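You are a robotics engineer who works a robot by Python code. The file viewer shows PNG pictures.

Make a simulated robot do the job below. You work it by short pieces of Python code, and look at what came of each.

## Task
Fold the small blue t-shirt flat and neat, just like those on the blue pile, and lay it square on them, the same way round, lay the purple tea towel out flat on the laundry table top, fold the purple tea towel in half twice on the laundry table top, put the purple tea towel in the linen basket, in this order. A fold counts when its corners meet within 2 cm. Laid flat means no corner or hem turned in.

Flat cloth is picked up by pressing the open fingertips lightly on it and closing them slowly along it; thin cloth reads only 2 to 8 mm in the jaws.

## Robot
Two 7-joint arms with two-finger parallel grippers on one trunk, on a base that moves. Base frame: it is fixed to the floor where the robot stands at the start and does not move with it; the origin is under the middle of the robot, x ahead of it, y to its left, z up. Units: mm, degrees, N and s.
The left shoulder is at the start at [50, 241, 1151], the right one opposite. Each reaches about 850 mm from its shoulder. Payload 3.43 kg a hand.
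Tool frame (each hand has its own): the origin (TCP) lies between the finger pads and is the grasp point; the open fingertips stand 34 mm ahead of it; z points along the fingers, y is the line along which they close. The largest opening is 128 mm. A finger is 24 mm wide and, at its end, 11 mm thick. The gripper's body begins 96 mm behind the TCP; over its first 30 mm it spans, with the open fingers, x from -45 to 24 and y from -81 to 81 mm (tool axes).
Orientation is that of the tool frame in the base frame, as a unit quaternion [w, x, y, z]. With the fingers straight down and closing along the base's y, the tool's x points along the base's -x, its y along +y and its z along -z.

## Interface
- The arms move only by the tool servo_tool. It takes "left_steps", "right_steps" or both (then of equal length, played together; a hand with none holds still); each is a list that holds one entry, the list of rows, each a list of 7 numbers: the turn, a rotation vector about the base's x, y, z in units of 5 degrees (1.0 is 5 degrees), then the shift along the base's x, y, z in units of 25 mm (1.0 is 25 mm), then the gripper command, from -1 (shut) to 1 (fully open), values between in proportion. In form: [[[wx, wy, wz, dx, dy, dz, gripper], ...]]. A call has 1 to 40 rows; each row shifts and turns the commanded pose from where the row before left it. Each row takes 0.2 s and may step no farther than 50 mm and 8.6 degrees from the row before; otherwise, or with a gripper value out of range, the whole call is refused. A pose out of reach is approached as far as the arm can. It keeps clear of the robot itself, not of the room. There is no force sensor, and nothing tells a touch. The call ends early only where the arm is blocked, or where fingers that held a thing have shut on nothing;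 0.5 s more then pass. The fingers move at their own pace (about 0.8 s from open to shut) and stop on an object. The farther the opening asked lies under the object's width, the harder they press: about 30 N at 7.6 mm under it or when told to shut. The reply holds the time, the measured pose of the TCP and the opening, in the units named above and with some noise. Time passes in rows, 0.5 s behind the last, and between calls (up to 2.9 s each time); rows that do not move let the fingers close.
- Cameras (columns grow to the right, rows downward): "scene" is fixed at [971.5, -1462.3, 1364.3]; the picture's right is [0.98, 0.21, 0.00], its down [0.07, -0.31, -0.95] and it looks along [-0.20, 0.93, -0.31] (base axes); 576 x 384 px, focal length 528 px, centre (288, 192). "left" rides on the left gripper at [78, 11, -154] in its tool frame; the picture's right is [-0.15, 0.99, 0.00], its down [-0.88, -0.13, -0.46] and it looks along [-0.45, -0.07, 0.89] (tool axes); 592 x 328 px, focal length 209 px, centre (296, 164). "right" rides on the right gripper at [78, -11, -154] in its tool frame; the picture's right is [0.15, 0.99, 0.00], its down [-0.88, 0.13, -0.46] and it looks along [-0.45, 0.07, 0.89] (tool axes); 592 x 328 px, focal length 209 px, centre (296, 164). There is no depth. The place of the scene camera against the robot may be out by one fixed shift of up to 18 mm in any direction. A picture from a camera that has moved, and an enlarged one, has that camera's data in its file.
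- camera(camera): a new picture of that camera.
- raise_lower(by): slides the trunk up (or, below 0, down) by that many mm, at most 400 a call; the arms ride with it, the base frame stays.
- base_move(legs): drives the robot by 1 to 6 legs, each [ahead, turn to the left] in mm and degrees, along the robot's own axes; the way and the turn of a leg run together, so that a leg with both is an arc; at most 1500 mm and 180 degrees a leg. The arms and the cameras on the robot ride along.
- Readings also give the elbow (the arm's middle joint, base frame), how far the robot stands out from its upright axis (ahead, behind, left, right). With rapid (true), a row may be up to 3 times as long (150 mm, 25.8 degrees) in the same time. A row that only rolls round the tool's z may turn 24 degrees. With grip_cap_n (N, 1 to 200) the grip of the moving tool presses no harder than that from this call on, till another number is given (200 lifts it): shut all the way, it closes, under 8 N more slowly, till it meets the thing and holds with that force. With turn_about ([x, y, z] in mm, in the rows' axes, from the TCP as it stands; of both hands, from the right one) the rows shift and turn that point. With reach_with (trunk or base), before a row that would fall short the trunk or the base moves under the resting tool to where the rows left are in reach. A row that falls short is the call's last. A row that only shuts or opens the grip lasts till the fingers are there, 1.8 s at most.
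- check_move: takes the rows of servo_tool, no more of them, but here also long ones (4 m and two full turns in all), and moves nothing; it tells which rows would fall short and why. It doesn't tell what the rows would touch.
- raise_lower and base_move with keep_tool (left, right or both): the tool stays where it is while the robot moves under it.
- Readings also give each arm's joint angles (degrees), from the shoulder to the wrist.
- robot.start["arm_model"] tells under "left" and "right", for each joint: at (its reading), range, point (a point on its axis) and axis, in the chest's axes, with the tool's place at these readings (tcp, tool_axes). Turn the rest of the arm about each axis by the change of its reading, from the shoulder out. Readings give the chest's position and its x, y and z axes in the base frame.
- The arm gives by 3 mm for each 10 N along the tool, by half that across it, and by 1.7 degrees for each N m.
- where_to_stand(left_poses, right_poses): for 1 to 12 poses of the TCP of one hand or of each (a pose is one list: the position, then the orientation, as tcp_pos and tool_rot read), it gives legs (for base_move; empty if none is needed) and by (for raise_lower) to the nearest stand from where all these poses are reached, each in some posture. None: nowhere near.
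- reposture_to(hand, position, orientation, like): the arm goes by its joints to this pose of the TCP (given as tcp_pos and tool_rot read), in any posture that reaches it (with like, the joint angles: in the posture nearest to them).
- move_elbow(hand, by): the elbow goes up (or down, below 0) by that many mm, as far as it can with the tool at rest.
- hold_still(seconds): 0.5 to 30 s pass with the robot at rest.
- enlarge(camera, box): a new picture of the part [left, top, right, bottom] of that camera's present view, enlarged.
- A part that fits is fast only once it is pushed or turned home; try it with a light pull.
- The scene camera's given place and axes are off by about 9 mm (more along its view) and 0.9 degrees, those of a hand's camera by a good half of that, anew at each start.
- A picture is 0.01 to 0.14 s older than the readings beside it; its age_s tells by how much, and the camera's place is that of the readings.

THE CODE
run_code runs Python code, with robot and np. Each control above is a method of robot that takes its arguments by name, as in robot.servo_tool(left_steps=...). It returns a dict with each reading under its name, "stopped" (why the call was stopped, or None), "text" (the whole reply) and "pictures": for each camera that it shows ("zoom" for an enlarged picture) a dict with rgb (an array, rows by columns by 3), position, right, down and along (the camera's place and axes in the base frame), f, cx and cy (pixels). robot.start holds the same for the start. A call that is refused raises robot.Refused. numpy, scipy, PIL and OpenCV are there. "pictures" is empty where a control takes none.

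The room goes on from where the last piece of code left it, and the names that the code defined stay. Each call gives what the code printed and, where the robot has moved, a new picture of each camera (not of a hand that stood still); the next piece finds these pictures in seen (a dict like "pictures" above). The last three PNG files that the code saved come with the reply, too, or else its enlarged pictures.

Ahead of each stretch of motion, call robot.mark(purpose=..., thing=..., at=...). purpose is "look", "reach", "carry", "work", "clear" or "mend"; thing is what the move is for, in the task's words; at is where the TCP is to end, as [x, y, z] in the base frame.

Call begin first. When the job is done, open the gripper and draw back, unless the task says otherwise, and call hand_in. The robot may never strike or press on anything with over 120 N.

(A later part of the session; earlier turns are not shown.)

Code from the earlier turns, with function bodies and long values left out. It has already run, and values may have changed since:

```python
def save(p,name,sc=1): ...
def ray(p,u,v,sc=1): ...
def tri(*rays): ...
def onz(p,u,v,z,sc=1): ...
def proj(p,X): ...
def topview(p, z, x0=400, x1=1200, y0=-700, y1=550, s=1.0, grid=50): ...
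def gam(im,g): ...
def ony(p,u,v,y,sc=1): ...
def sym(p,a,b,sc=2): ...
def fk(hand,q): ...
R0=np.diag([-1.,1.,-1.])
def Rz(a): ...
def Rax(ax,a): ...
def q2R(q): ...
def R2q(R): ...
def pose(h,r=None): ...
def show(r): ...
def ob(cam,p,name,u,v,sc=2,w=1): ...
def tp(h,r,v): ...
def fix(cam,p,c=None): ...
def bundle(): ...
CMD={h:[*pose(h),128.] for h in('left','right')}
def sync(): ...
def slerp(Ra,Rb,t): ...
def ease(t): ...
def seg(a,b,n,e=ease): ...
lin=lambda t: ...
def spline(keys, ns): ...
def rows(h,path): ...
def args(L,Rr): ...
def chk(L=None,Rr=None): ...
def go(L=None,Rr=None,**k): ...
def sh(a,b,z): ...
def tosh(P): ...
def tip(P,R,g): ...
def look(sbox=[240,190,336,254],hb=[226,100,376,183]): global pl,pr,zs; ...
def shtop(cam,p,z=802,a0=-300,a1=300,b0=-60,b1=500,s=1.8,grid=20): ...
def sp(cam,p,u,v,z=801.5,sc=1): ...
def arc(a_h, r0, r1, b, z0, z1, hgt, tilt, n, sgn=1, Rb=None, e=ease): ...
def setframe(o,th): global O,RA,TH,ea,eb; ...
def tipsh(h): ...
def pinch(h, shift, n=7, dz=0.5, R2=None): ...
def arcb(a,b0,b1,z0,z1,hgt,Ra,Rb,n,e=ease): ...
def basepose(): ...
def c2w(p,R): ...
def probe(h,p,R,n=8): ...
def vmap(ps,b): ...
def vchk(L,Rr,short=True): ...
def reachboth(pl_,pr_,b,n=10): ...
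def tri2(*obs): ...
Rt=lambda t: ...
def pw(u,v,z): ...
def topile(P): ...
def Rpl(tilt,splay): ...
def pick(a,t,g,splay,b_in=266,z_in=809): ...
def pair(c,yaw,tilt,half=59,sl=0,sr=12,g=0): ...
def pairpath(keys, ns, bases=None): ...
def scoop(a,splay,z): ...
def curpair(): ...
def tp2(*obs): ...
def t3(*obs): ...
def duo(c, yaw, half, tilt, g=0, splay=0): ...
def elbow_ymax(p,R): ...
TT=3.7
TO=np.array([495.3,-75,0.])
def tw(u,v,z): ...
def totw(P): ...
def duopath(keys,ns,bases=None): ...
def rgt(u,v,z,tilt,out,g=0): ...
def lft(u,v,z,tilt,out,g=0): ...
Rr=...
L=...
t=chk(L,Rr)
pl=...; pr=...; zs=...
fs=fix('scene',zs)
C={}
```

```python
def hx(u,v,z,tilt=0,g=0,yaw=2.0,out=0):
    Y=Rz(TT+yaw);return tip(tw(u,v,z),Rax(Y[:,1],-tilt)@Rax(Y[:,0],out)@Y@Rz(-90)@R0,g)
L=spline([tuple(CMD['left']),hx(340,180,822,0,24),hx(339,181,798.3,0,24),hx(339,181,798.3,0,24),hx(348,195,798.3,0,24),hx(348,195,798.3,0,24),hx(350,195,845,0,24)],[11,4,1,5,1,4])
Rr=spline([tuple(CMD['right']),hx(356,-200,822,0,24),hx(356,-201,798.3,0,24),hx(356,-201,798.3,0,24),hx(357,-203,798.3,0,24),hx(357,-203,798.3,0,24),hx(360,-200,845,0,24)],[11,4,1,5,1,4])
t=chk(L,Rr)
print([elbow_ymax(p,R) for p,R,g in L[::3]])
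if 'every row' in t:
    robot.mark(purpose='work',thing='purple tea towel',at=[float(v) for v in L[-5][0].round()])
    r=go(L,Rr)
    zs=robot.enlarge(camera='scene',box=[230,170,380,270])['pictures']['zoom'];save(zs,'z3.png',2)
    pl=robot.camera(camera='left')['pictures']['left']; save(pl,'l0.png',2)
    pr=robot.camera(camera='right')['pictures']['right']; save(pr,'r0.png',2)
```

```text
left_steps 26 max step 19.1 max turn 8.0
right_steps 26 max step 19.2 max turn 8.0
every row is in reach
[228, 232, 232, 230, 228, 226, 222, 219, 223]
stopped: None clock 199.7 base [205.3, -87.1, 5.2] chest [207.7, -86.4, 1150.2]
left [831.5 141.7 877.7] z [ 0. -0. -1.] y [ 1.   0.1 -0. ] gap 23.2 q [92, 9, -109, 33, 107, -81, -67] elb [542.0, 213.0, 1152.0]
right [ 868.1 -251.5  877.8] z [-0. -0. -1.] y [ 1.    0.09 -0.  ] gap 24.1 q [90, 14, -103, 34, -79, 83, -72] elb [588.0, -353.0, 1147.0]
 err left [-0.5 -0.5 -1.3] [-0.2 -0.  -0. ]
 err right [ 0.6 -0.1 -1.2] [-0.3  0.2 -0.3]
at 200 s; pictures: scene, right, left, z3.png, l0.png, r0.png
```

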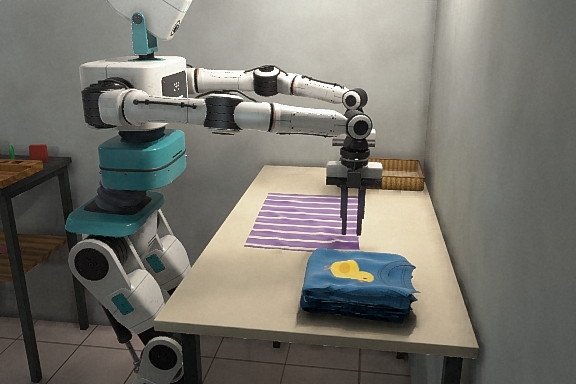

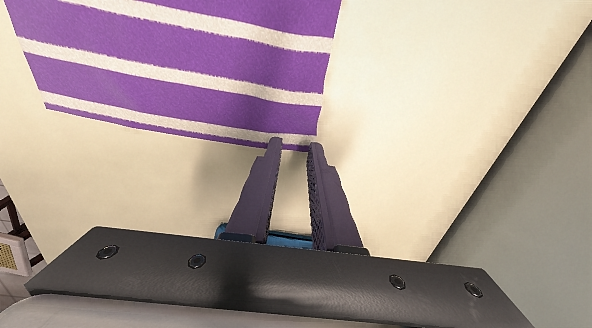

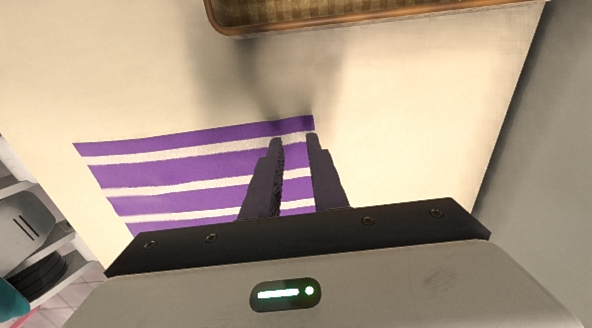

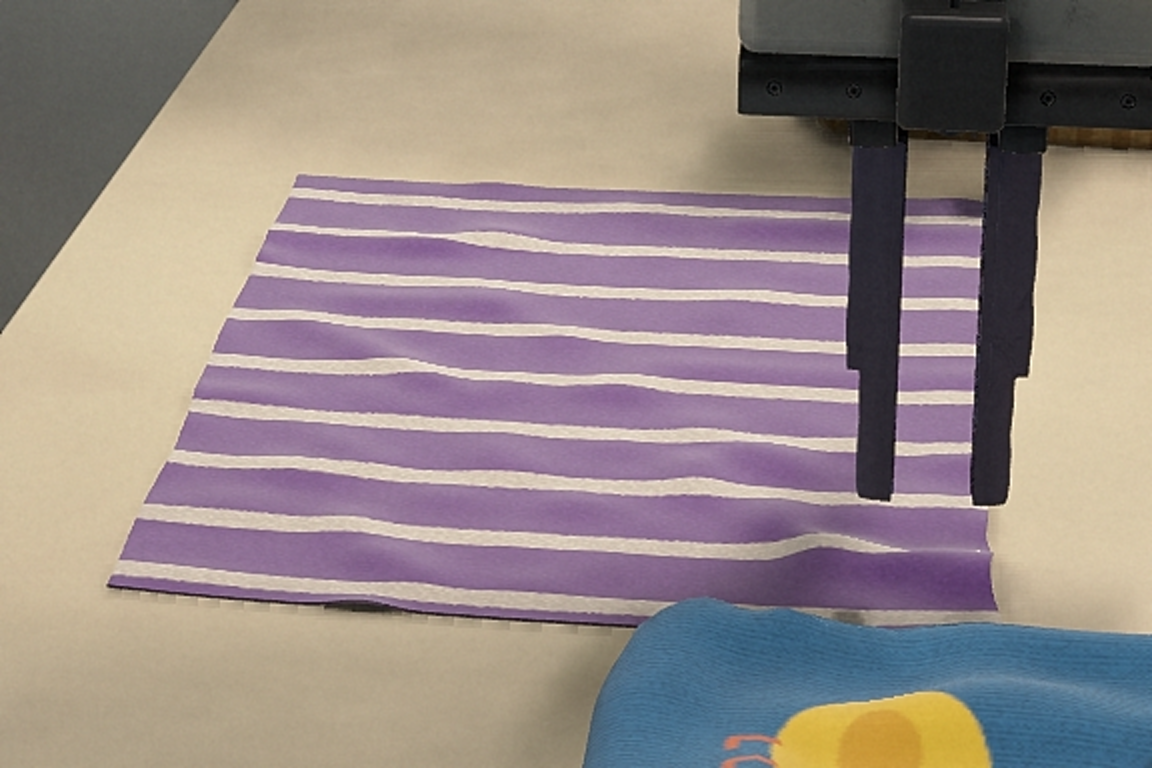

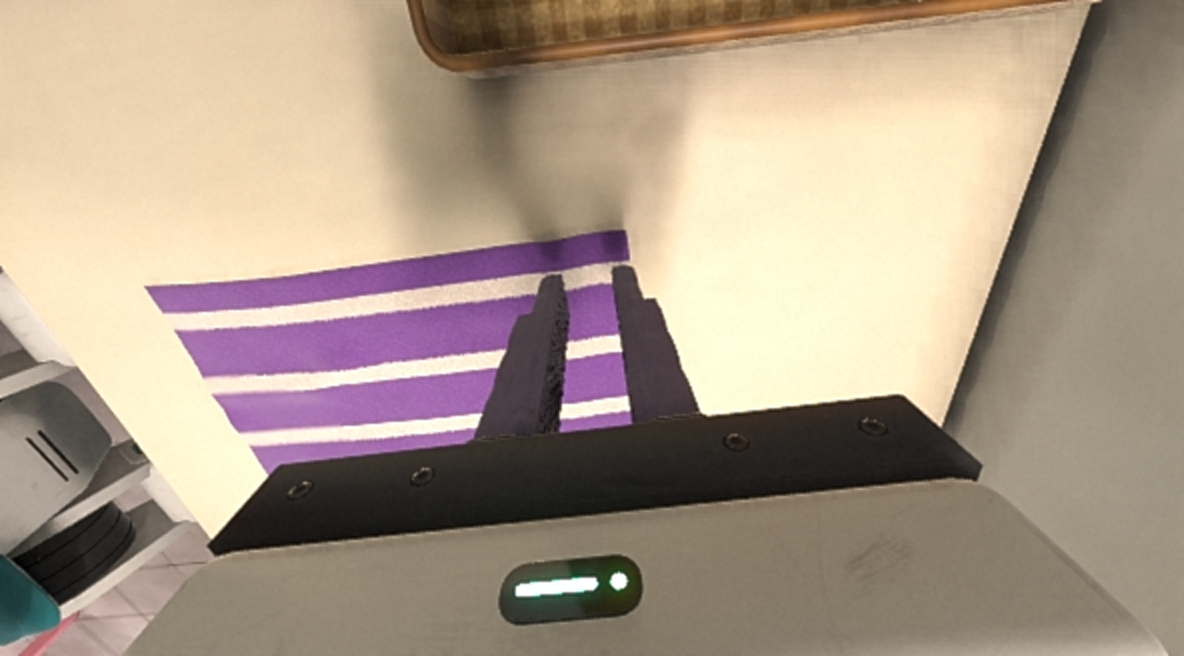

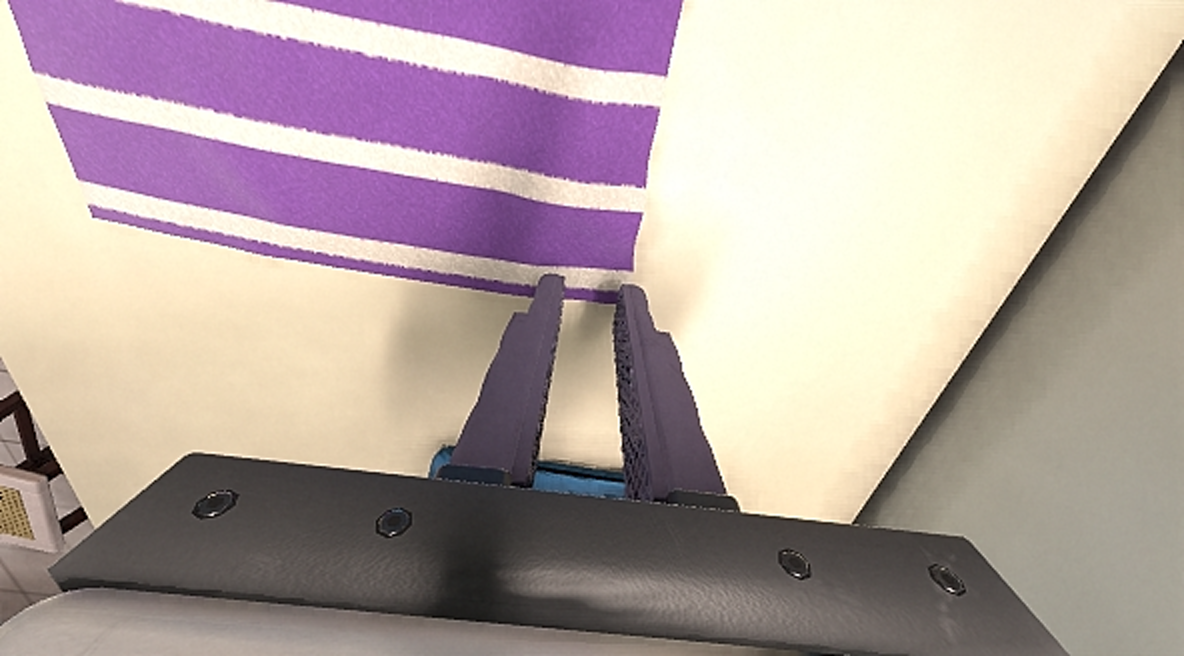

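```python
fs=fix('scene',zs);fl=fix('left',pl);fr=fix('right',pr)
print('scene',[totw(onz(fs,*uv,799.8,2)) for uv in[(107,586),(297,175),(981,201),(998,610)]])
print('left',[totw(onz(fl,*uv,799.8,2)) for uv in[(145,287),(626,230),(629,260),(400,260),(630,400)]])
print('right',[totw(onz(fr,*uv,799.8,2)) for uv in[(90,217),(612,303),(633,270),(642,213),(666,76),(350,272)]])
print('tri NL',totw(t3(('scene',zs,297,175),('left',pl,145,287))[0]) if isinstance(t3(('scene',zs,297,175),('left',pl,145,287)),tuple) else t3(('scene',zs,297,175),('left',pl,145,287)))
print('tri NR',t3(('scene',zs,107,586),('right',pr,90,217)))
```

```text
scene [array([  93.2, -217.3,  799.8]), array([ 78.5, 208.9, 799.8]), array([368.5, 216.7, 799.8]), array([ 382.8, -193.8,  799.8])]
left [array([ 79.2, 207.1, 799.8]), array([372.1, 212. , 799.8]), array([372.8, 193.9, 799.8]), array([237.8, 207.9, 799.8]), array([367.4,  91.2, 799.8])]
right [array([  87.8, -220.2,  799.8]), array([ 374.3, -218.9,  799.8]), array([ 381.8, -196.9,  799.8]), array([ 379.5, -165.3,  799.8]), array([ 376.2, -103.1,  799.8]), array([ 224.1, -227. ,  799.8])]
tri NL [ 79.1 207.1 800.1]
tri NR (array([ 601.9, -287.7,  801.9]), [1.6, 1.6])
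at 200 s; pictures: none, as the robot has not moved
```

```python
eu=Rz(TT+2)[:,0]
robot.mark(purpose='reach',thing='purple tea towel',at=[float(v) for v in hx(355,194,797.3,0,24)[0].round()])
def down_pinch(h,u,v,z,g,shift,n=7):
    P=spline([tuple(CMD[h]),hx(u,v,z+12,0,g),hx(u,v,z,0,g)],[3,3])
    P.append(P[-1])
    old=CMD[h];CMD[h]=list(P[-1]);Q=pinch(h,shift,n);CMD[h]=old
    return P+Q
L=down_pinch('left',354.3,194,797.3,24,-10.5*eu)
Rr=down_pinch('right',363.5,-200,797.3,24,-10.5*eu)
t=chk(L,Rr)
if 'every row' in t:
    r=go(L,Rr)
    look([315,195,387,255])
```

```text
left_steps 15 max step 15.1 max turn 0.0
right_steps 15 max step 15.1 max turn 0.0
every row is in reach
stopped: None clock 203.5 base [205.3, -87.1, 5.2] chest [206.6, -86.4, 1149.7]
left [827.1 139.8 835. ] z [ 0. -0. -1.] y [1.  0.1 0. ] gap 7.0 q [88, 8, -112, 33, 108, -76, -66] elb [542.0, 212.0, 1134.0]
right [ 862.  -251.3  835.5] z [ 0.01  0.01 -1.  ] y [1.   0.1  0.01] gap 0.0 q [86, 16, -103, 36, -80, 78, -71] elb [586.0, -360.0, 1126.0]
 err left [ 1.2 -0.6  3.2] [-0.1 -0.2 -0. ]
 err right [1.5 0.9 3.7] [ 0.3 -0.3 -0.1]
at 203 s; pictures: scene, right, left, z1.png, z2.png, z3.png
```

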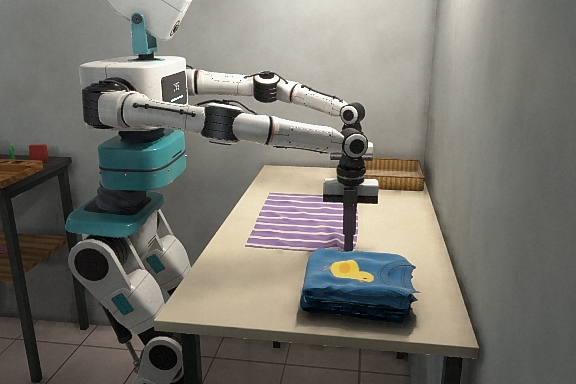

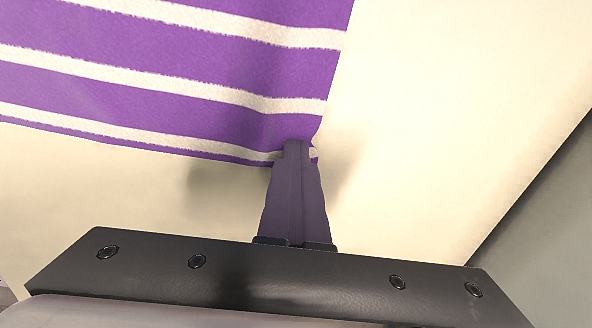

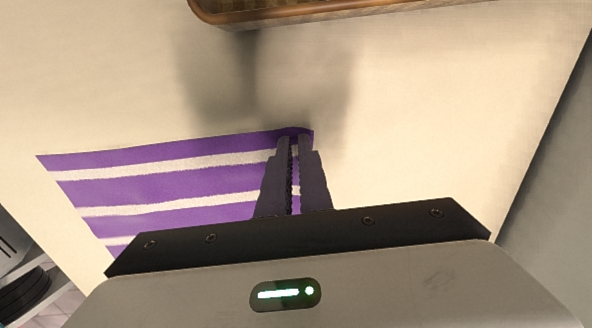

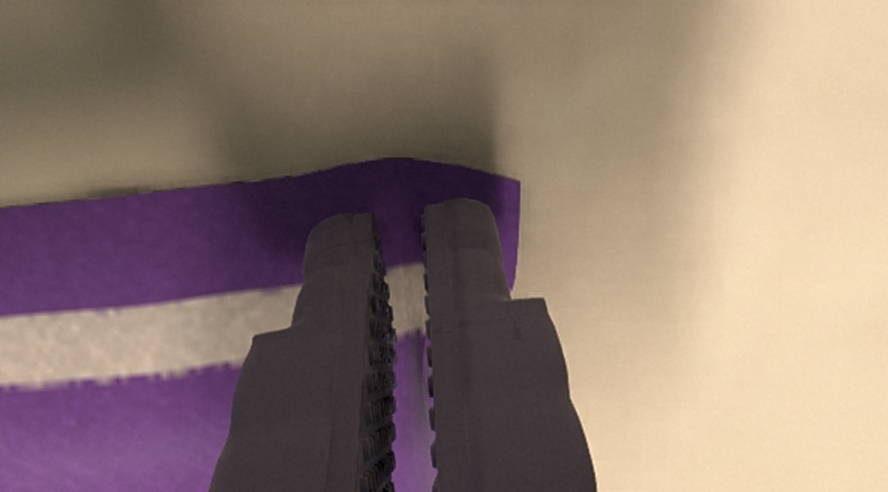

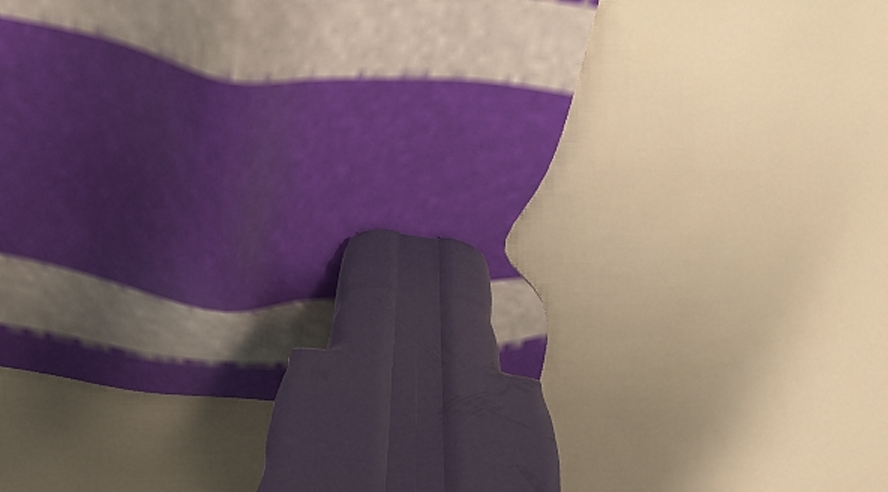

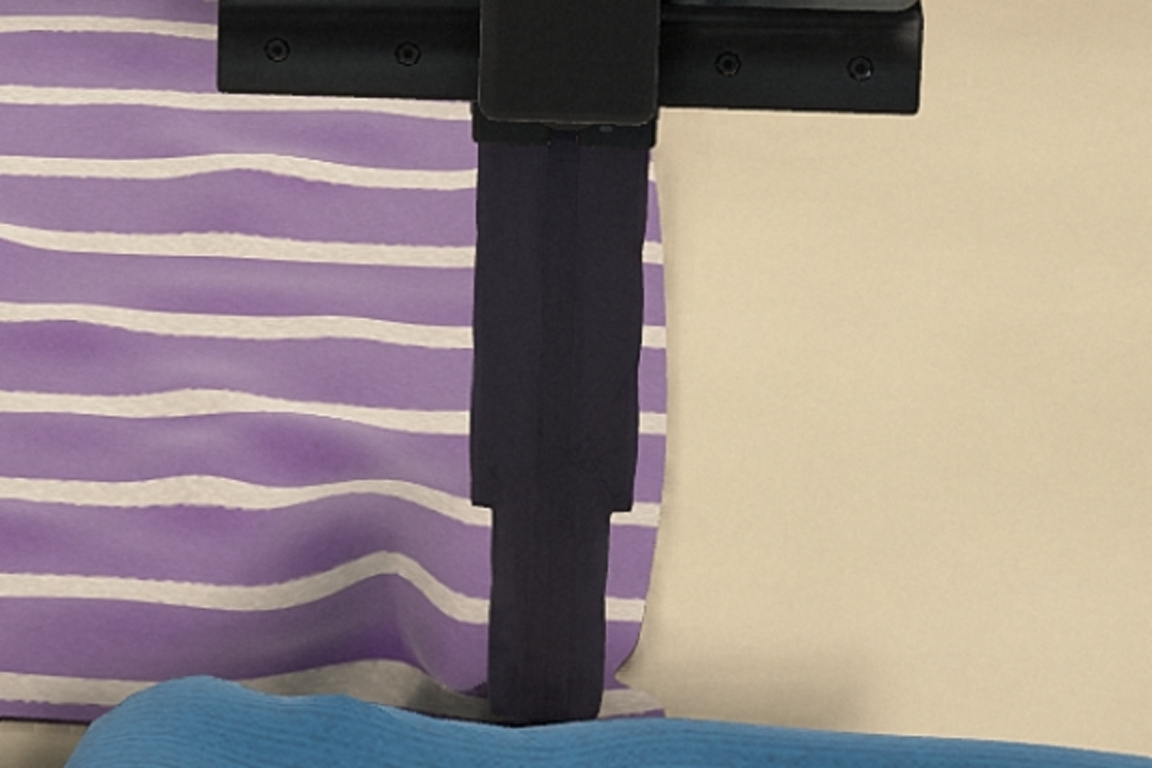

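```python
print('left corner now',totw(onz(fix('left',pl),520,181,800,1.5)),'side edge',totw(onz(fix('left',pl),100,197,800,1.5)))
robot.mark(purpose='mend',thing='purple tea towel',at=[float(v) for v in hx(354,-200,797.3,0,34)[0].round()])
Rr=spline([tuple(CMD['right']),hx(353,-200,810,0,4),hx(353,-200,818,0,34)],[2,3])
r=go(None,Rr)
look([315,195,387,255])
```

```text
left corner now [365.1 206.1 800. ] side edge [295.7 210.8 800. ]
stopped: None clock 204.9 base [205.3, -87.1, 5.2] chest [207.2, -86.6, 1149.7]
left [827.3 139.8 835. ] z [ 0. -0. -1.] y [1.  0.1 0. ] gap 7.0 q [88, 8, -112, 33, 108, -76, -66] elb [542.0, 212.0, 1134.0]
right [ 861.  -252.3  851.5] z [-0.  0. -1.] y [1.  0.1 0. ] gap 34.4 q [88, 16, -103, 38, -80, 80, -70] elb [586.0, -364.0, 1135.0]
 err right [ 0.5 -0.5 -0.5] [ 0.2  0.  -0.2]
at 205 s; pictures: scene, right, z1.png, z2.png, z3.png
```

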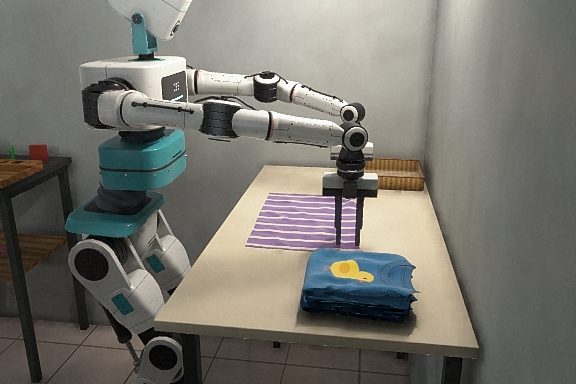

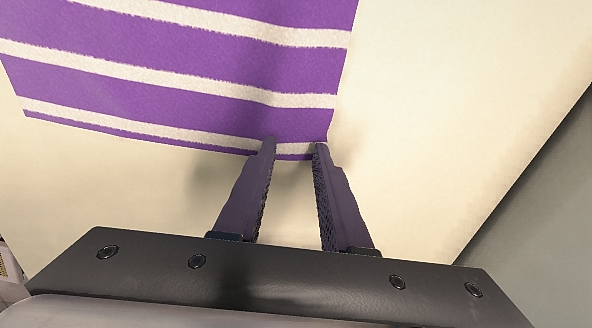

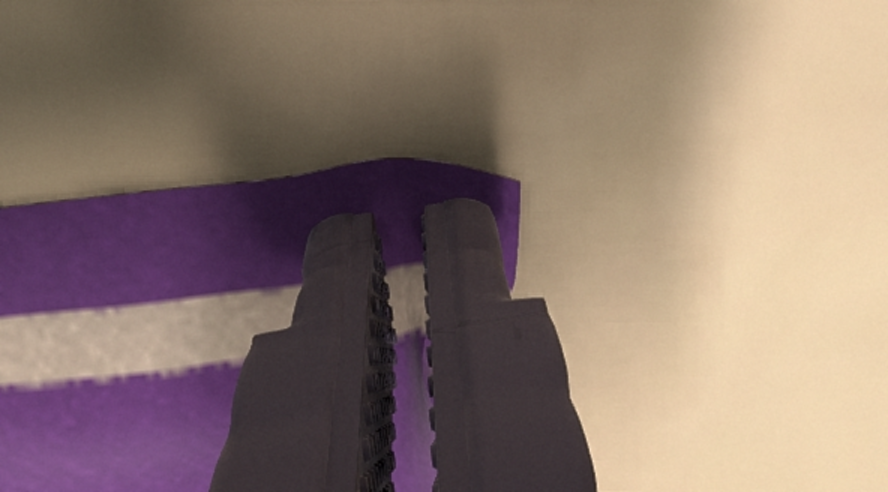

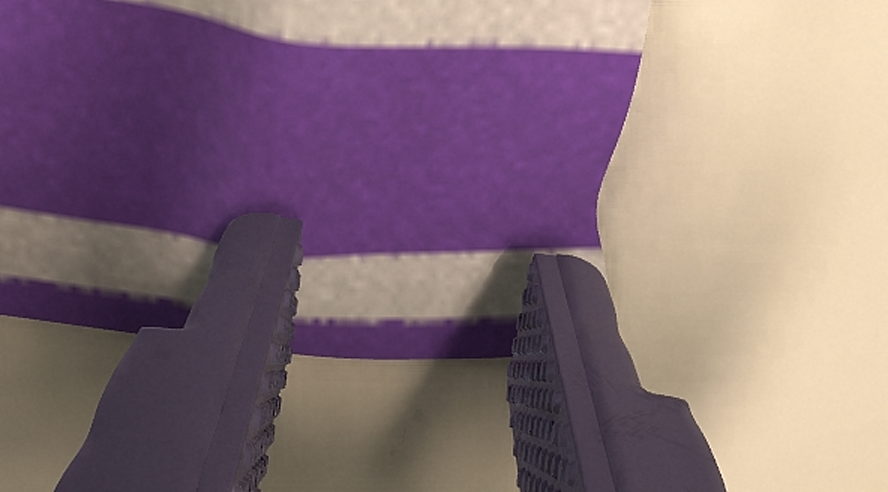

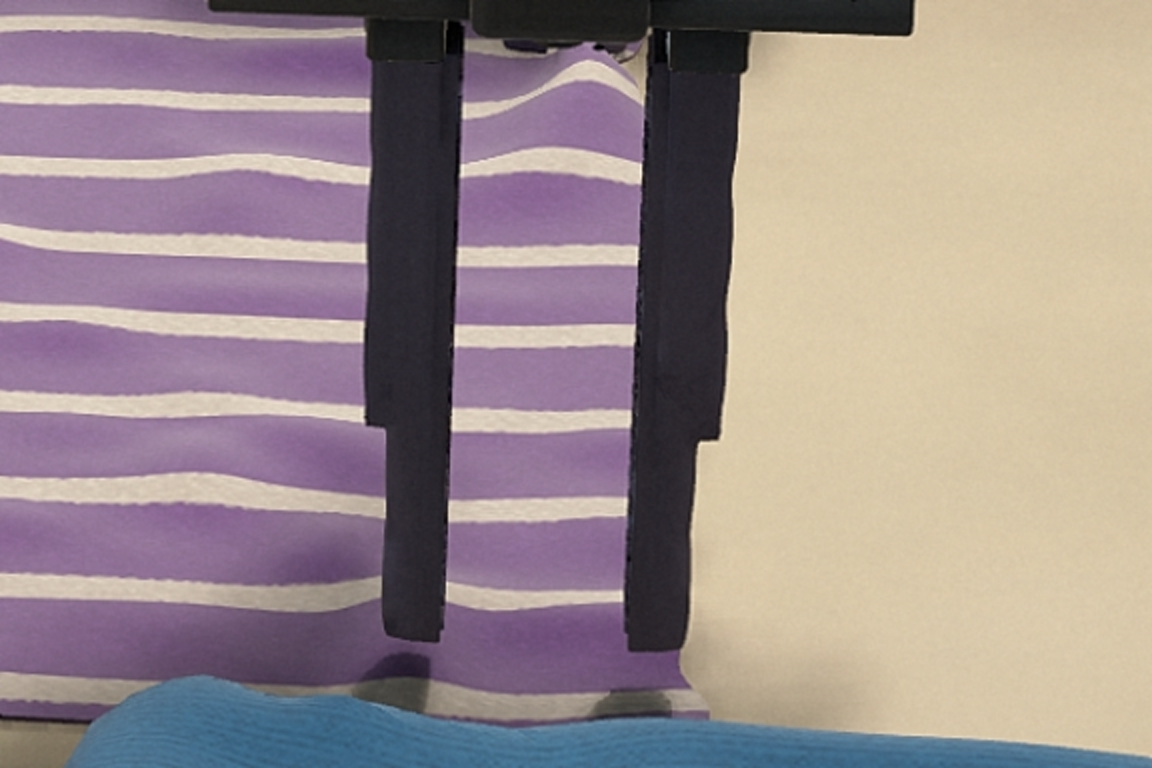

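```python
print('right edge',[totw(onz(fix('right',pr),*uv,800,1.5)) for uv in[(598,205),(640,55),(400,358)]])
Rr=spline([tuple(CMD['right']),hx(352,-200,797.0,0,34)],[4]);Rr.append(Rr[-1])
old=CMD['right'];CMD['right']=list(Rr[-1]);Rr+=pinch('right',-15.5*eu,8);CMD['right']=old
r=go(None,Rr)
if r['right_finger_gap']>1.5:
    robot.mark(purpose='work',thing='purple tea towel',at=[float(v) for v in hx(109,194,808,30)[0].round()])
    L=seg(tuple(CMD['left']),hx(340,195,826),4);Rr=seg(tuple(CMD['right']),hx(334,-201,826),4)
    r=go(L,Rr)
look([300,180,390,255])
```

```text
right edge [array([ 381. , -185.9,  800. ]), array([ 381.4, -160.5,  800. ]), array([ 353.3, -219.9,  800. ])]
stopped: None clock 208.1 base [205.3, -87.1, 5.2] chest [206.6, -86.4, 1149.7]
left [826.9 139.7 835. ] z [ 0.01 -0.   -1.  ] y [1.   0.1  0.01] gap 7.0 q [88, 8, -112, 33, 108, -76, -67] elb [542.0, 212.0, 1134.0]
right [ 845.8 -252.   835.5] z [ 0.01  0.   -1.  ] y [0.99 0.1  0.01] gap 0.0 q [88, 20, -104, 47, -82, 77, -65] elb [582.0, -386.0, 1132.0]
 err right [1.8 1.4 4. ] [ 0.2 -0.5  0.1]
at 208 s; pictures: scene, right, z1.png, z2.png, z3.png
```

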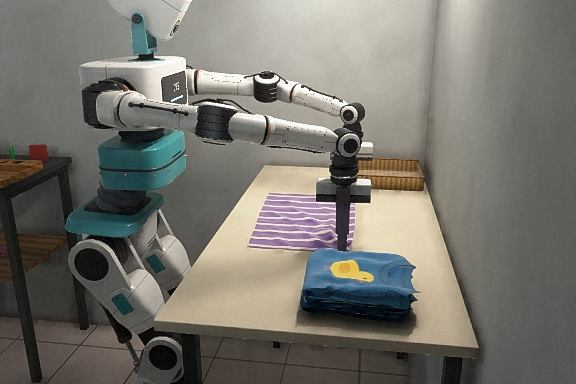

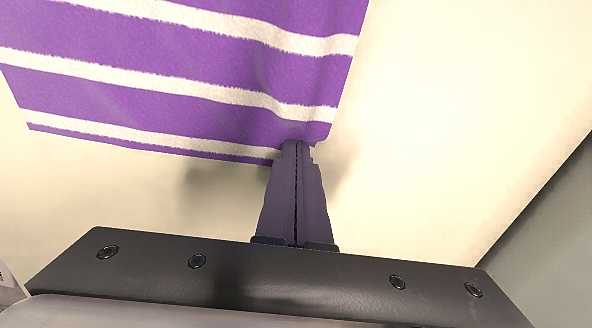

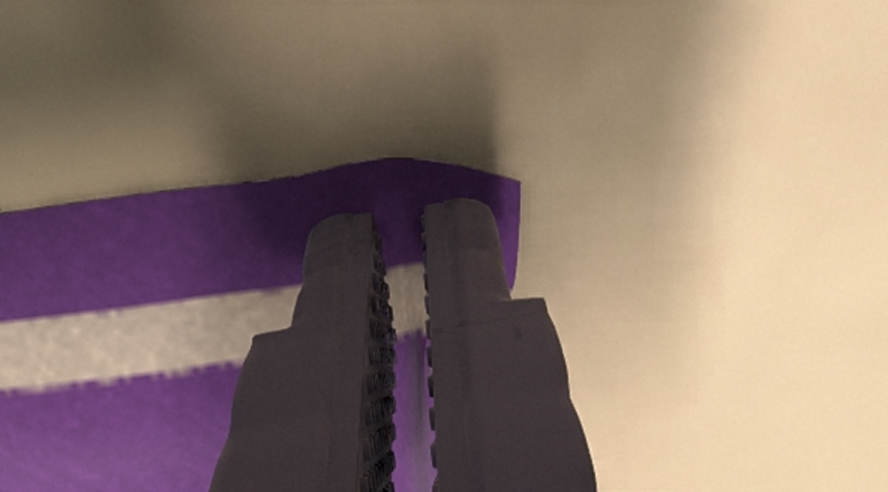

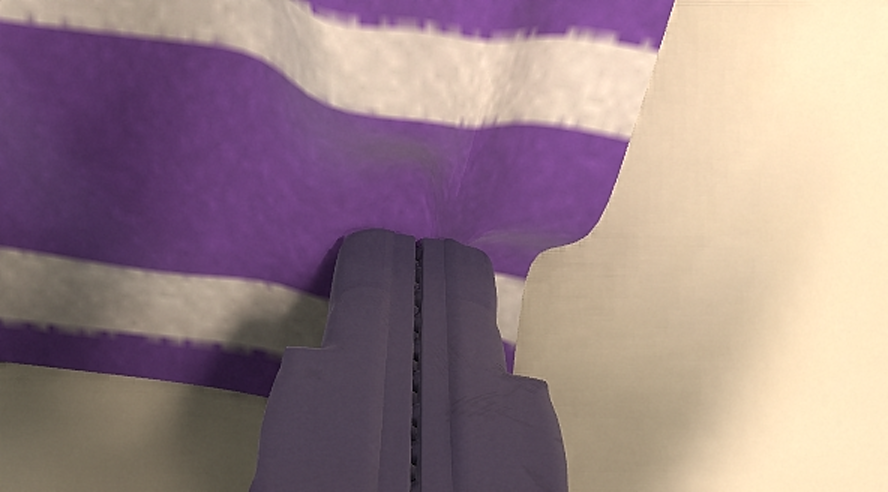

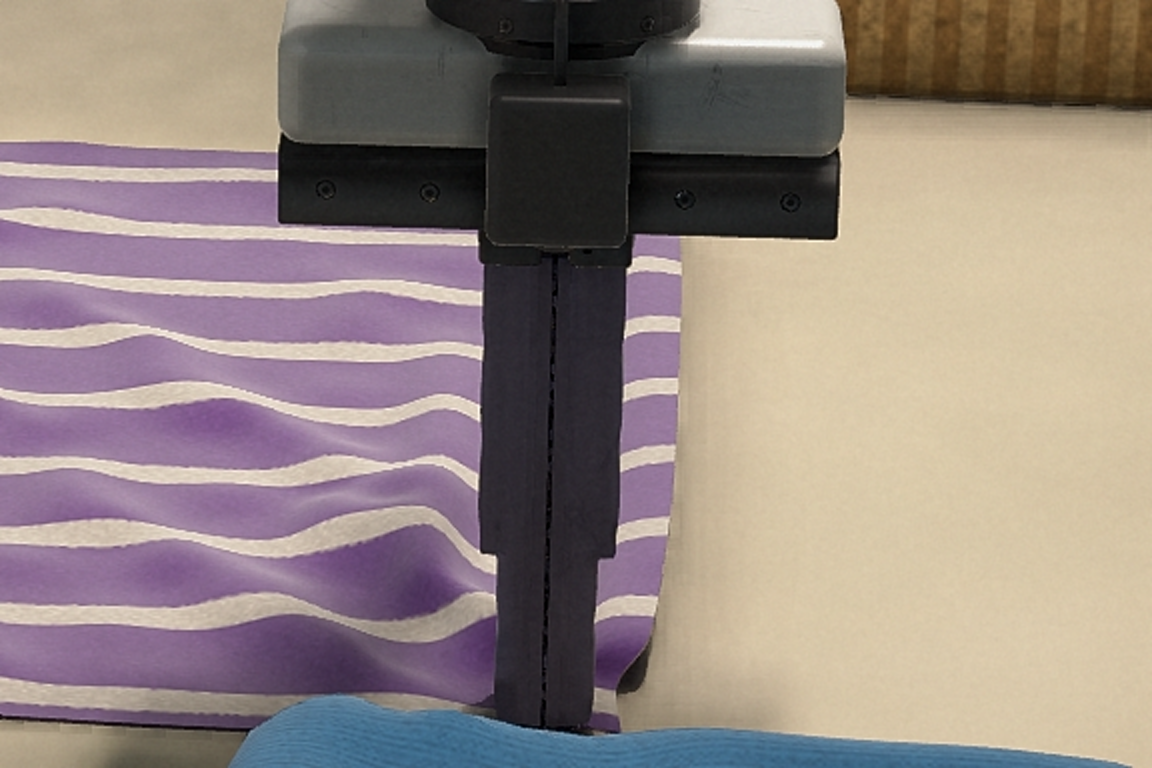

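```python
robot.mark(purpose='work',thing='purple tea towel',at=[float(v) for v in hx(109,194,808,30)[0].round()])
L=seg(tuple(CMD['left']),hx(339,195,828),4);Rr=seg(tuple(CMD['right']),hx(335,-201,828),4)
r=go(L,Rr)
look([240,175,375,265])
```

```text
stopped: None clock 209.5 base [205.3, -87.1, 5.2] chest [207.7, -86.4, 1149.6]
left [820.7 141.  861. ] z [-0. -0. -1.] y [ 1.   0.1 -0. ] gap 7.0 q [92, 12, -111, 40, 108, -78, -64] elb [539.0, 229.0, 1152.0]
right [ 843.7 -254.5  861.9] z [ 0.  0. -1.] y [1.  0.1 0. ] gap 0.0 q [90, 22, -103, 49, -81, 80, -64] elb [581.0, -393.0, 1146.0]
 err left [-0.3 -0.5 -1. ] [-0.1  0.1 -0.1]
 err right [ 1.1 -0.5 -0.1] [ 0.  0. -0.]
at 209 s; pictures: scene, right, left, z1.png, z2.png, z3.png
```

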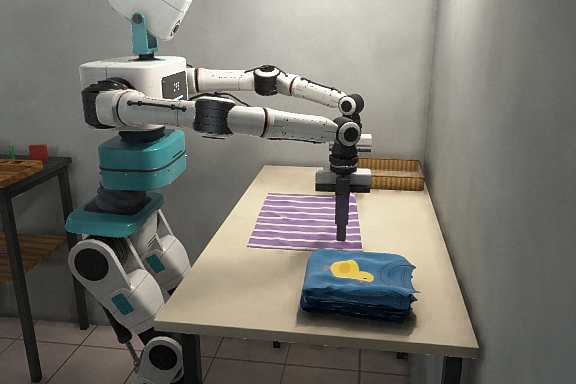

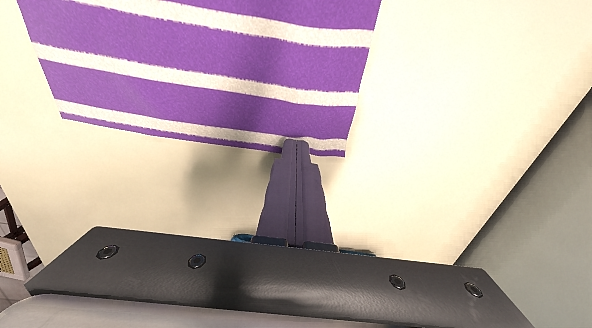

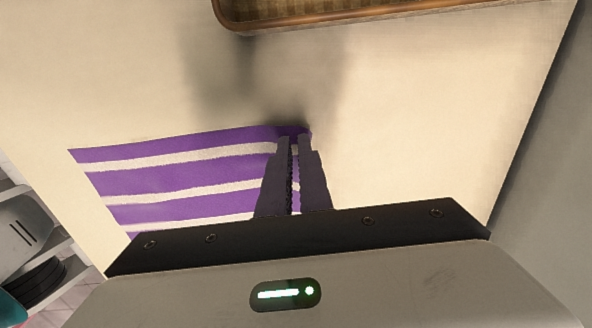

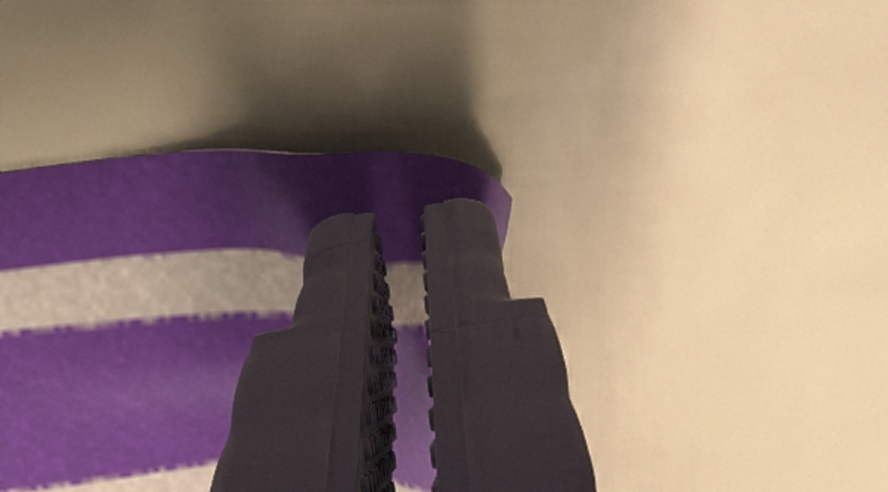

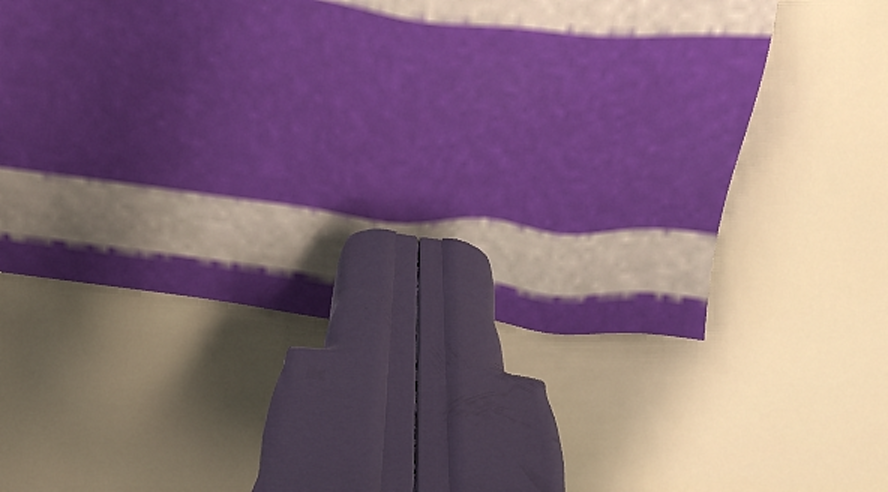

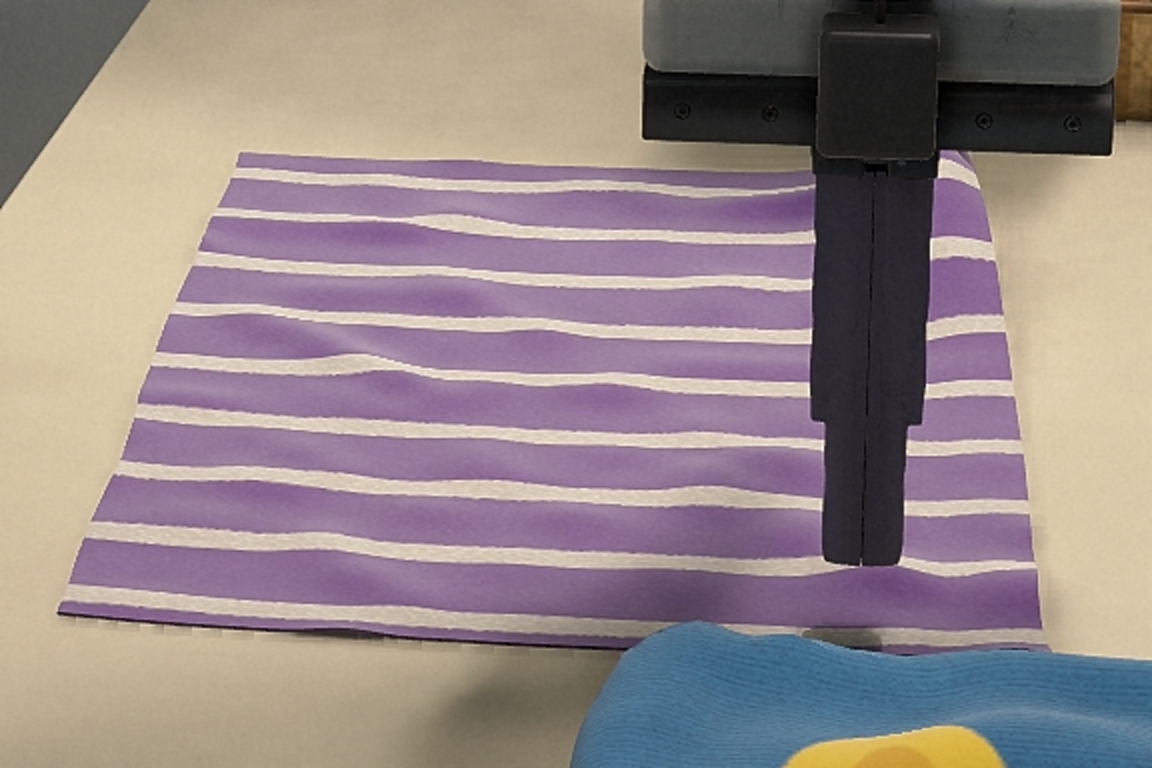

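```python
E=[totw(onz(fix('right',pr),*uv,800,1.5)) for uv in[(705,339),(718,235),(770,40),(50,278)]];print(E)
ue=(E[0][0]+E[1][0])/2;ve=E[0][1];g=33;uc=ue-7-g/2;vv=ve+19
robot.mark(purpose='mend',thing='purple tea towel',at=[float(v) for v in hx(uc-7,vv,798.3,0,g)[0].round()])
Rr=spline([tuple(CMD['right']),hx(uc,vv,814,-7,g),hx(uc,vv,801.9,-7,g)],[5,3]);Rr.append(Rr[-1])
Rr+=spline([Rr[-1],hx(uc-6,vv,801.7,-7,g),hx(uc-7.5,vv,798.3,0,g)],[3,3]);Rr.append(Rr[-1])
t=chk(None,Rr)
if 'every row' in t:
    r=go(None,Rr)
    look([315,195,387,255])
```

```text
[array([ 391.5, -212. ,  800. ]), array([ 387.9, -191.8,  800. ]), array([ 386.4, -157.5,  800. ]), array([ 271.2, -222.2,  800. ])]
right_steps 16 max step 11.5 max turn 2.3
right hand would fall short: row 3, 4, 5 (row 3: the arm is stretched; short by 4.0 mm and 1.0 degrees; another posture of the arm reaches the last pose; with reach_with the robot looks for a place from which the rows are in reach)
at 209 s; pictures: scene
```

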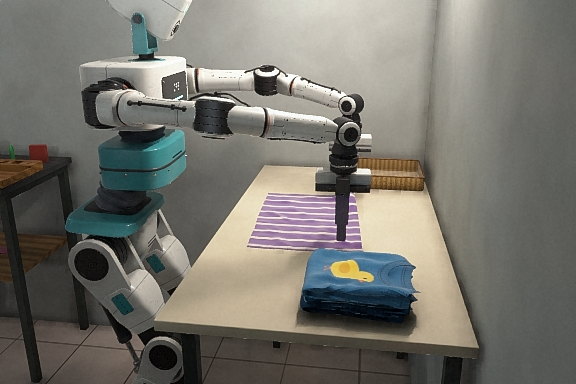

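```python
g=48;uc=389.5-9-g/2;vv=-195
robot.mark(purpose='mend',thing='purple tea towel',at=[float(v) for v in hx(uc,vv,798.3,0,g)[0].round()])
Rr=spline([tuple(CMD['right']),hx(uc,vv,814,0,g),hx(uc,vv,798.2,0,g)],[5,3]);Rr.append(Rr[-1])
old=CMD['right'];CMD['right']=list(Rr[-1]);Rr+=pinch('right',-22*eu,11,0.8);CMD['right']=old
t=chk(None,Rr)
if 'every row' in t:
    r=go(None,Rr)
    look([315,195,387,255])
```

```text
right_steps 21 max step 7.2 max turn 0.0
every row is in reach
stopped: None clock 214.7 base [205.3, -87.1, 5.2] chest [207.2, -86.4, 1149.7]
left [820.4 140.9 861.4] z [-0. -0. -1.] y [ 1.   0.1 -0. ] gap 7.0 q [92, 12, -111, 40, 108, -78, -64] elb [539.0, 229.0, 1152.0]
right [ 842.9 -247.8  835.5] z [ 0.01 -0.   -1.  ] y [0.99 0.1  0.01] gap 2.9 q [88, 21, -104, 48, -82, 77, -64] elb [582.0, -387.0, 1132.0]
 err right [1.2 1.  2.5] [-0.1 -0.4  0.1]
at 215 s; pictures: scene, right, z1.png, z2.png, z3.png
```

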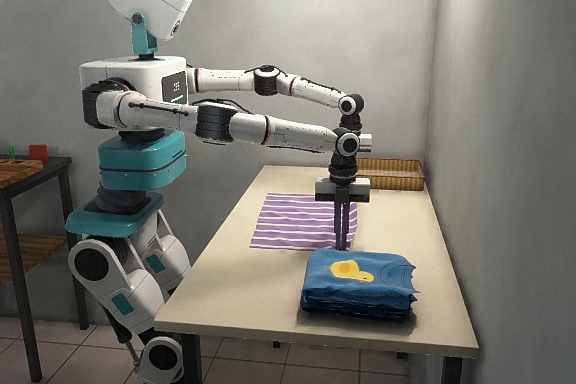

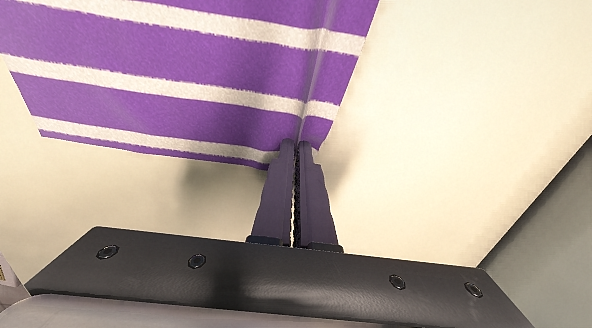

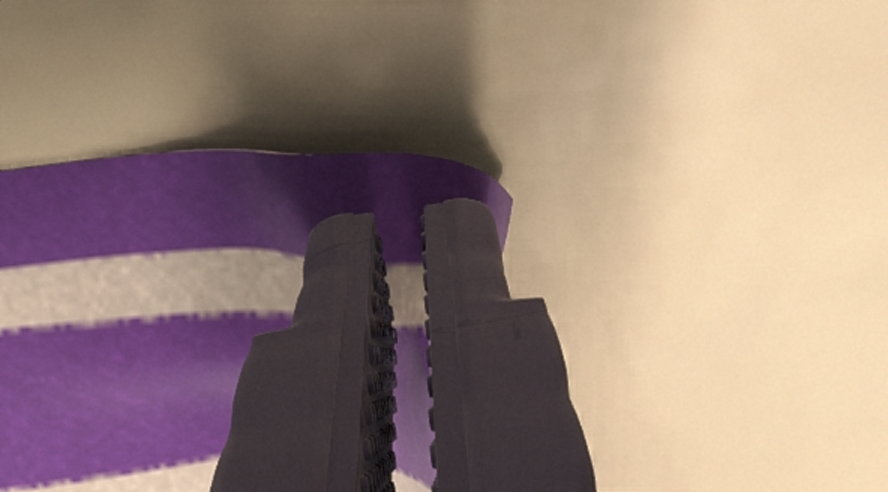

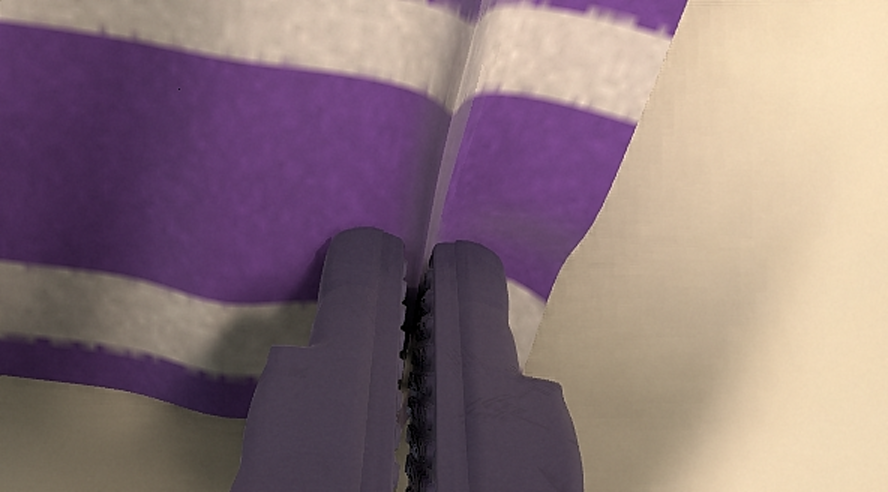

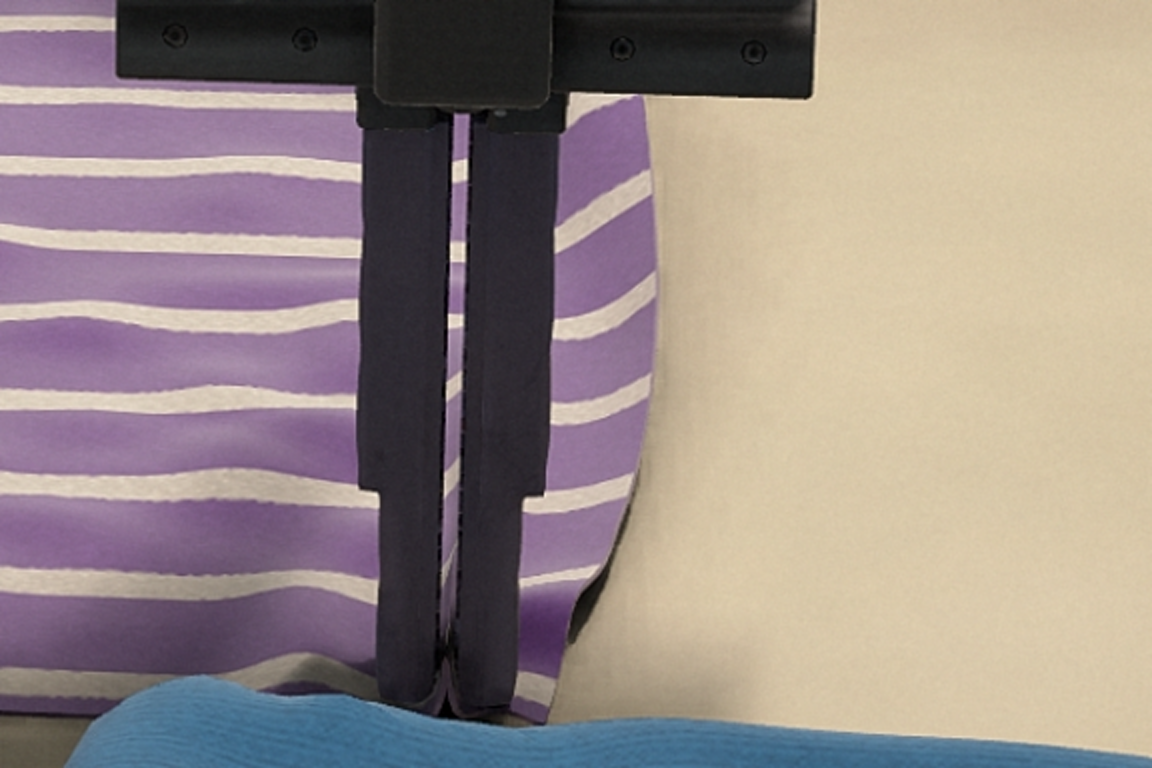

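```python
zs=robot.enlarge(camera='scene',box=[240,175,375,265])['pictures']['zoom'];save(zs,'z3.png',2)
pl=robot.camera(camera='left')['pictures']['left']; save(pl,'l0.png',2)
pr=robot.camera(camera='right')['pictures']['right']; save(pr,'r0.png',2)
```

```text
at 215 s; pictures: z3.png, l0.png, r0.png
```

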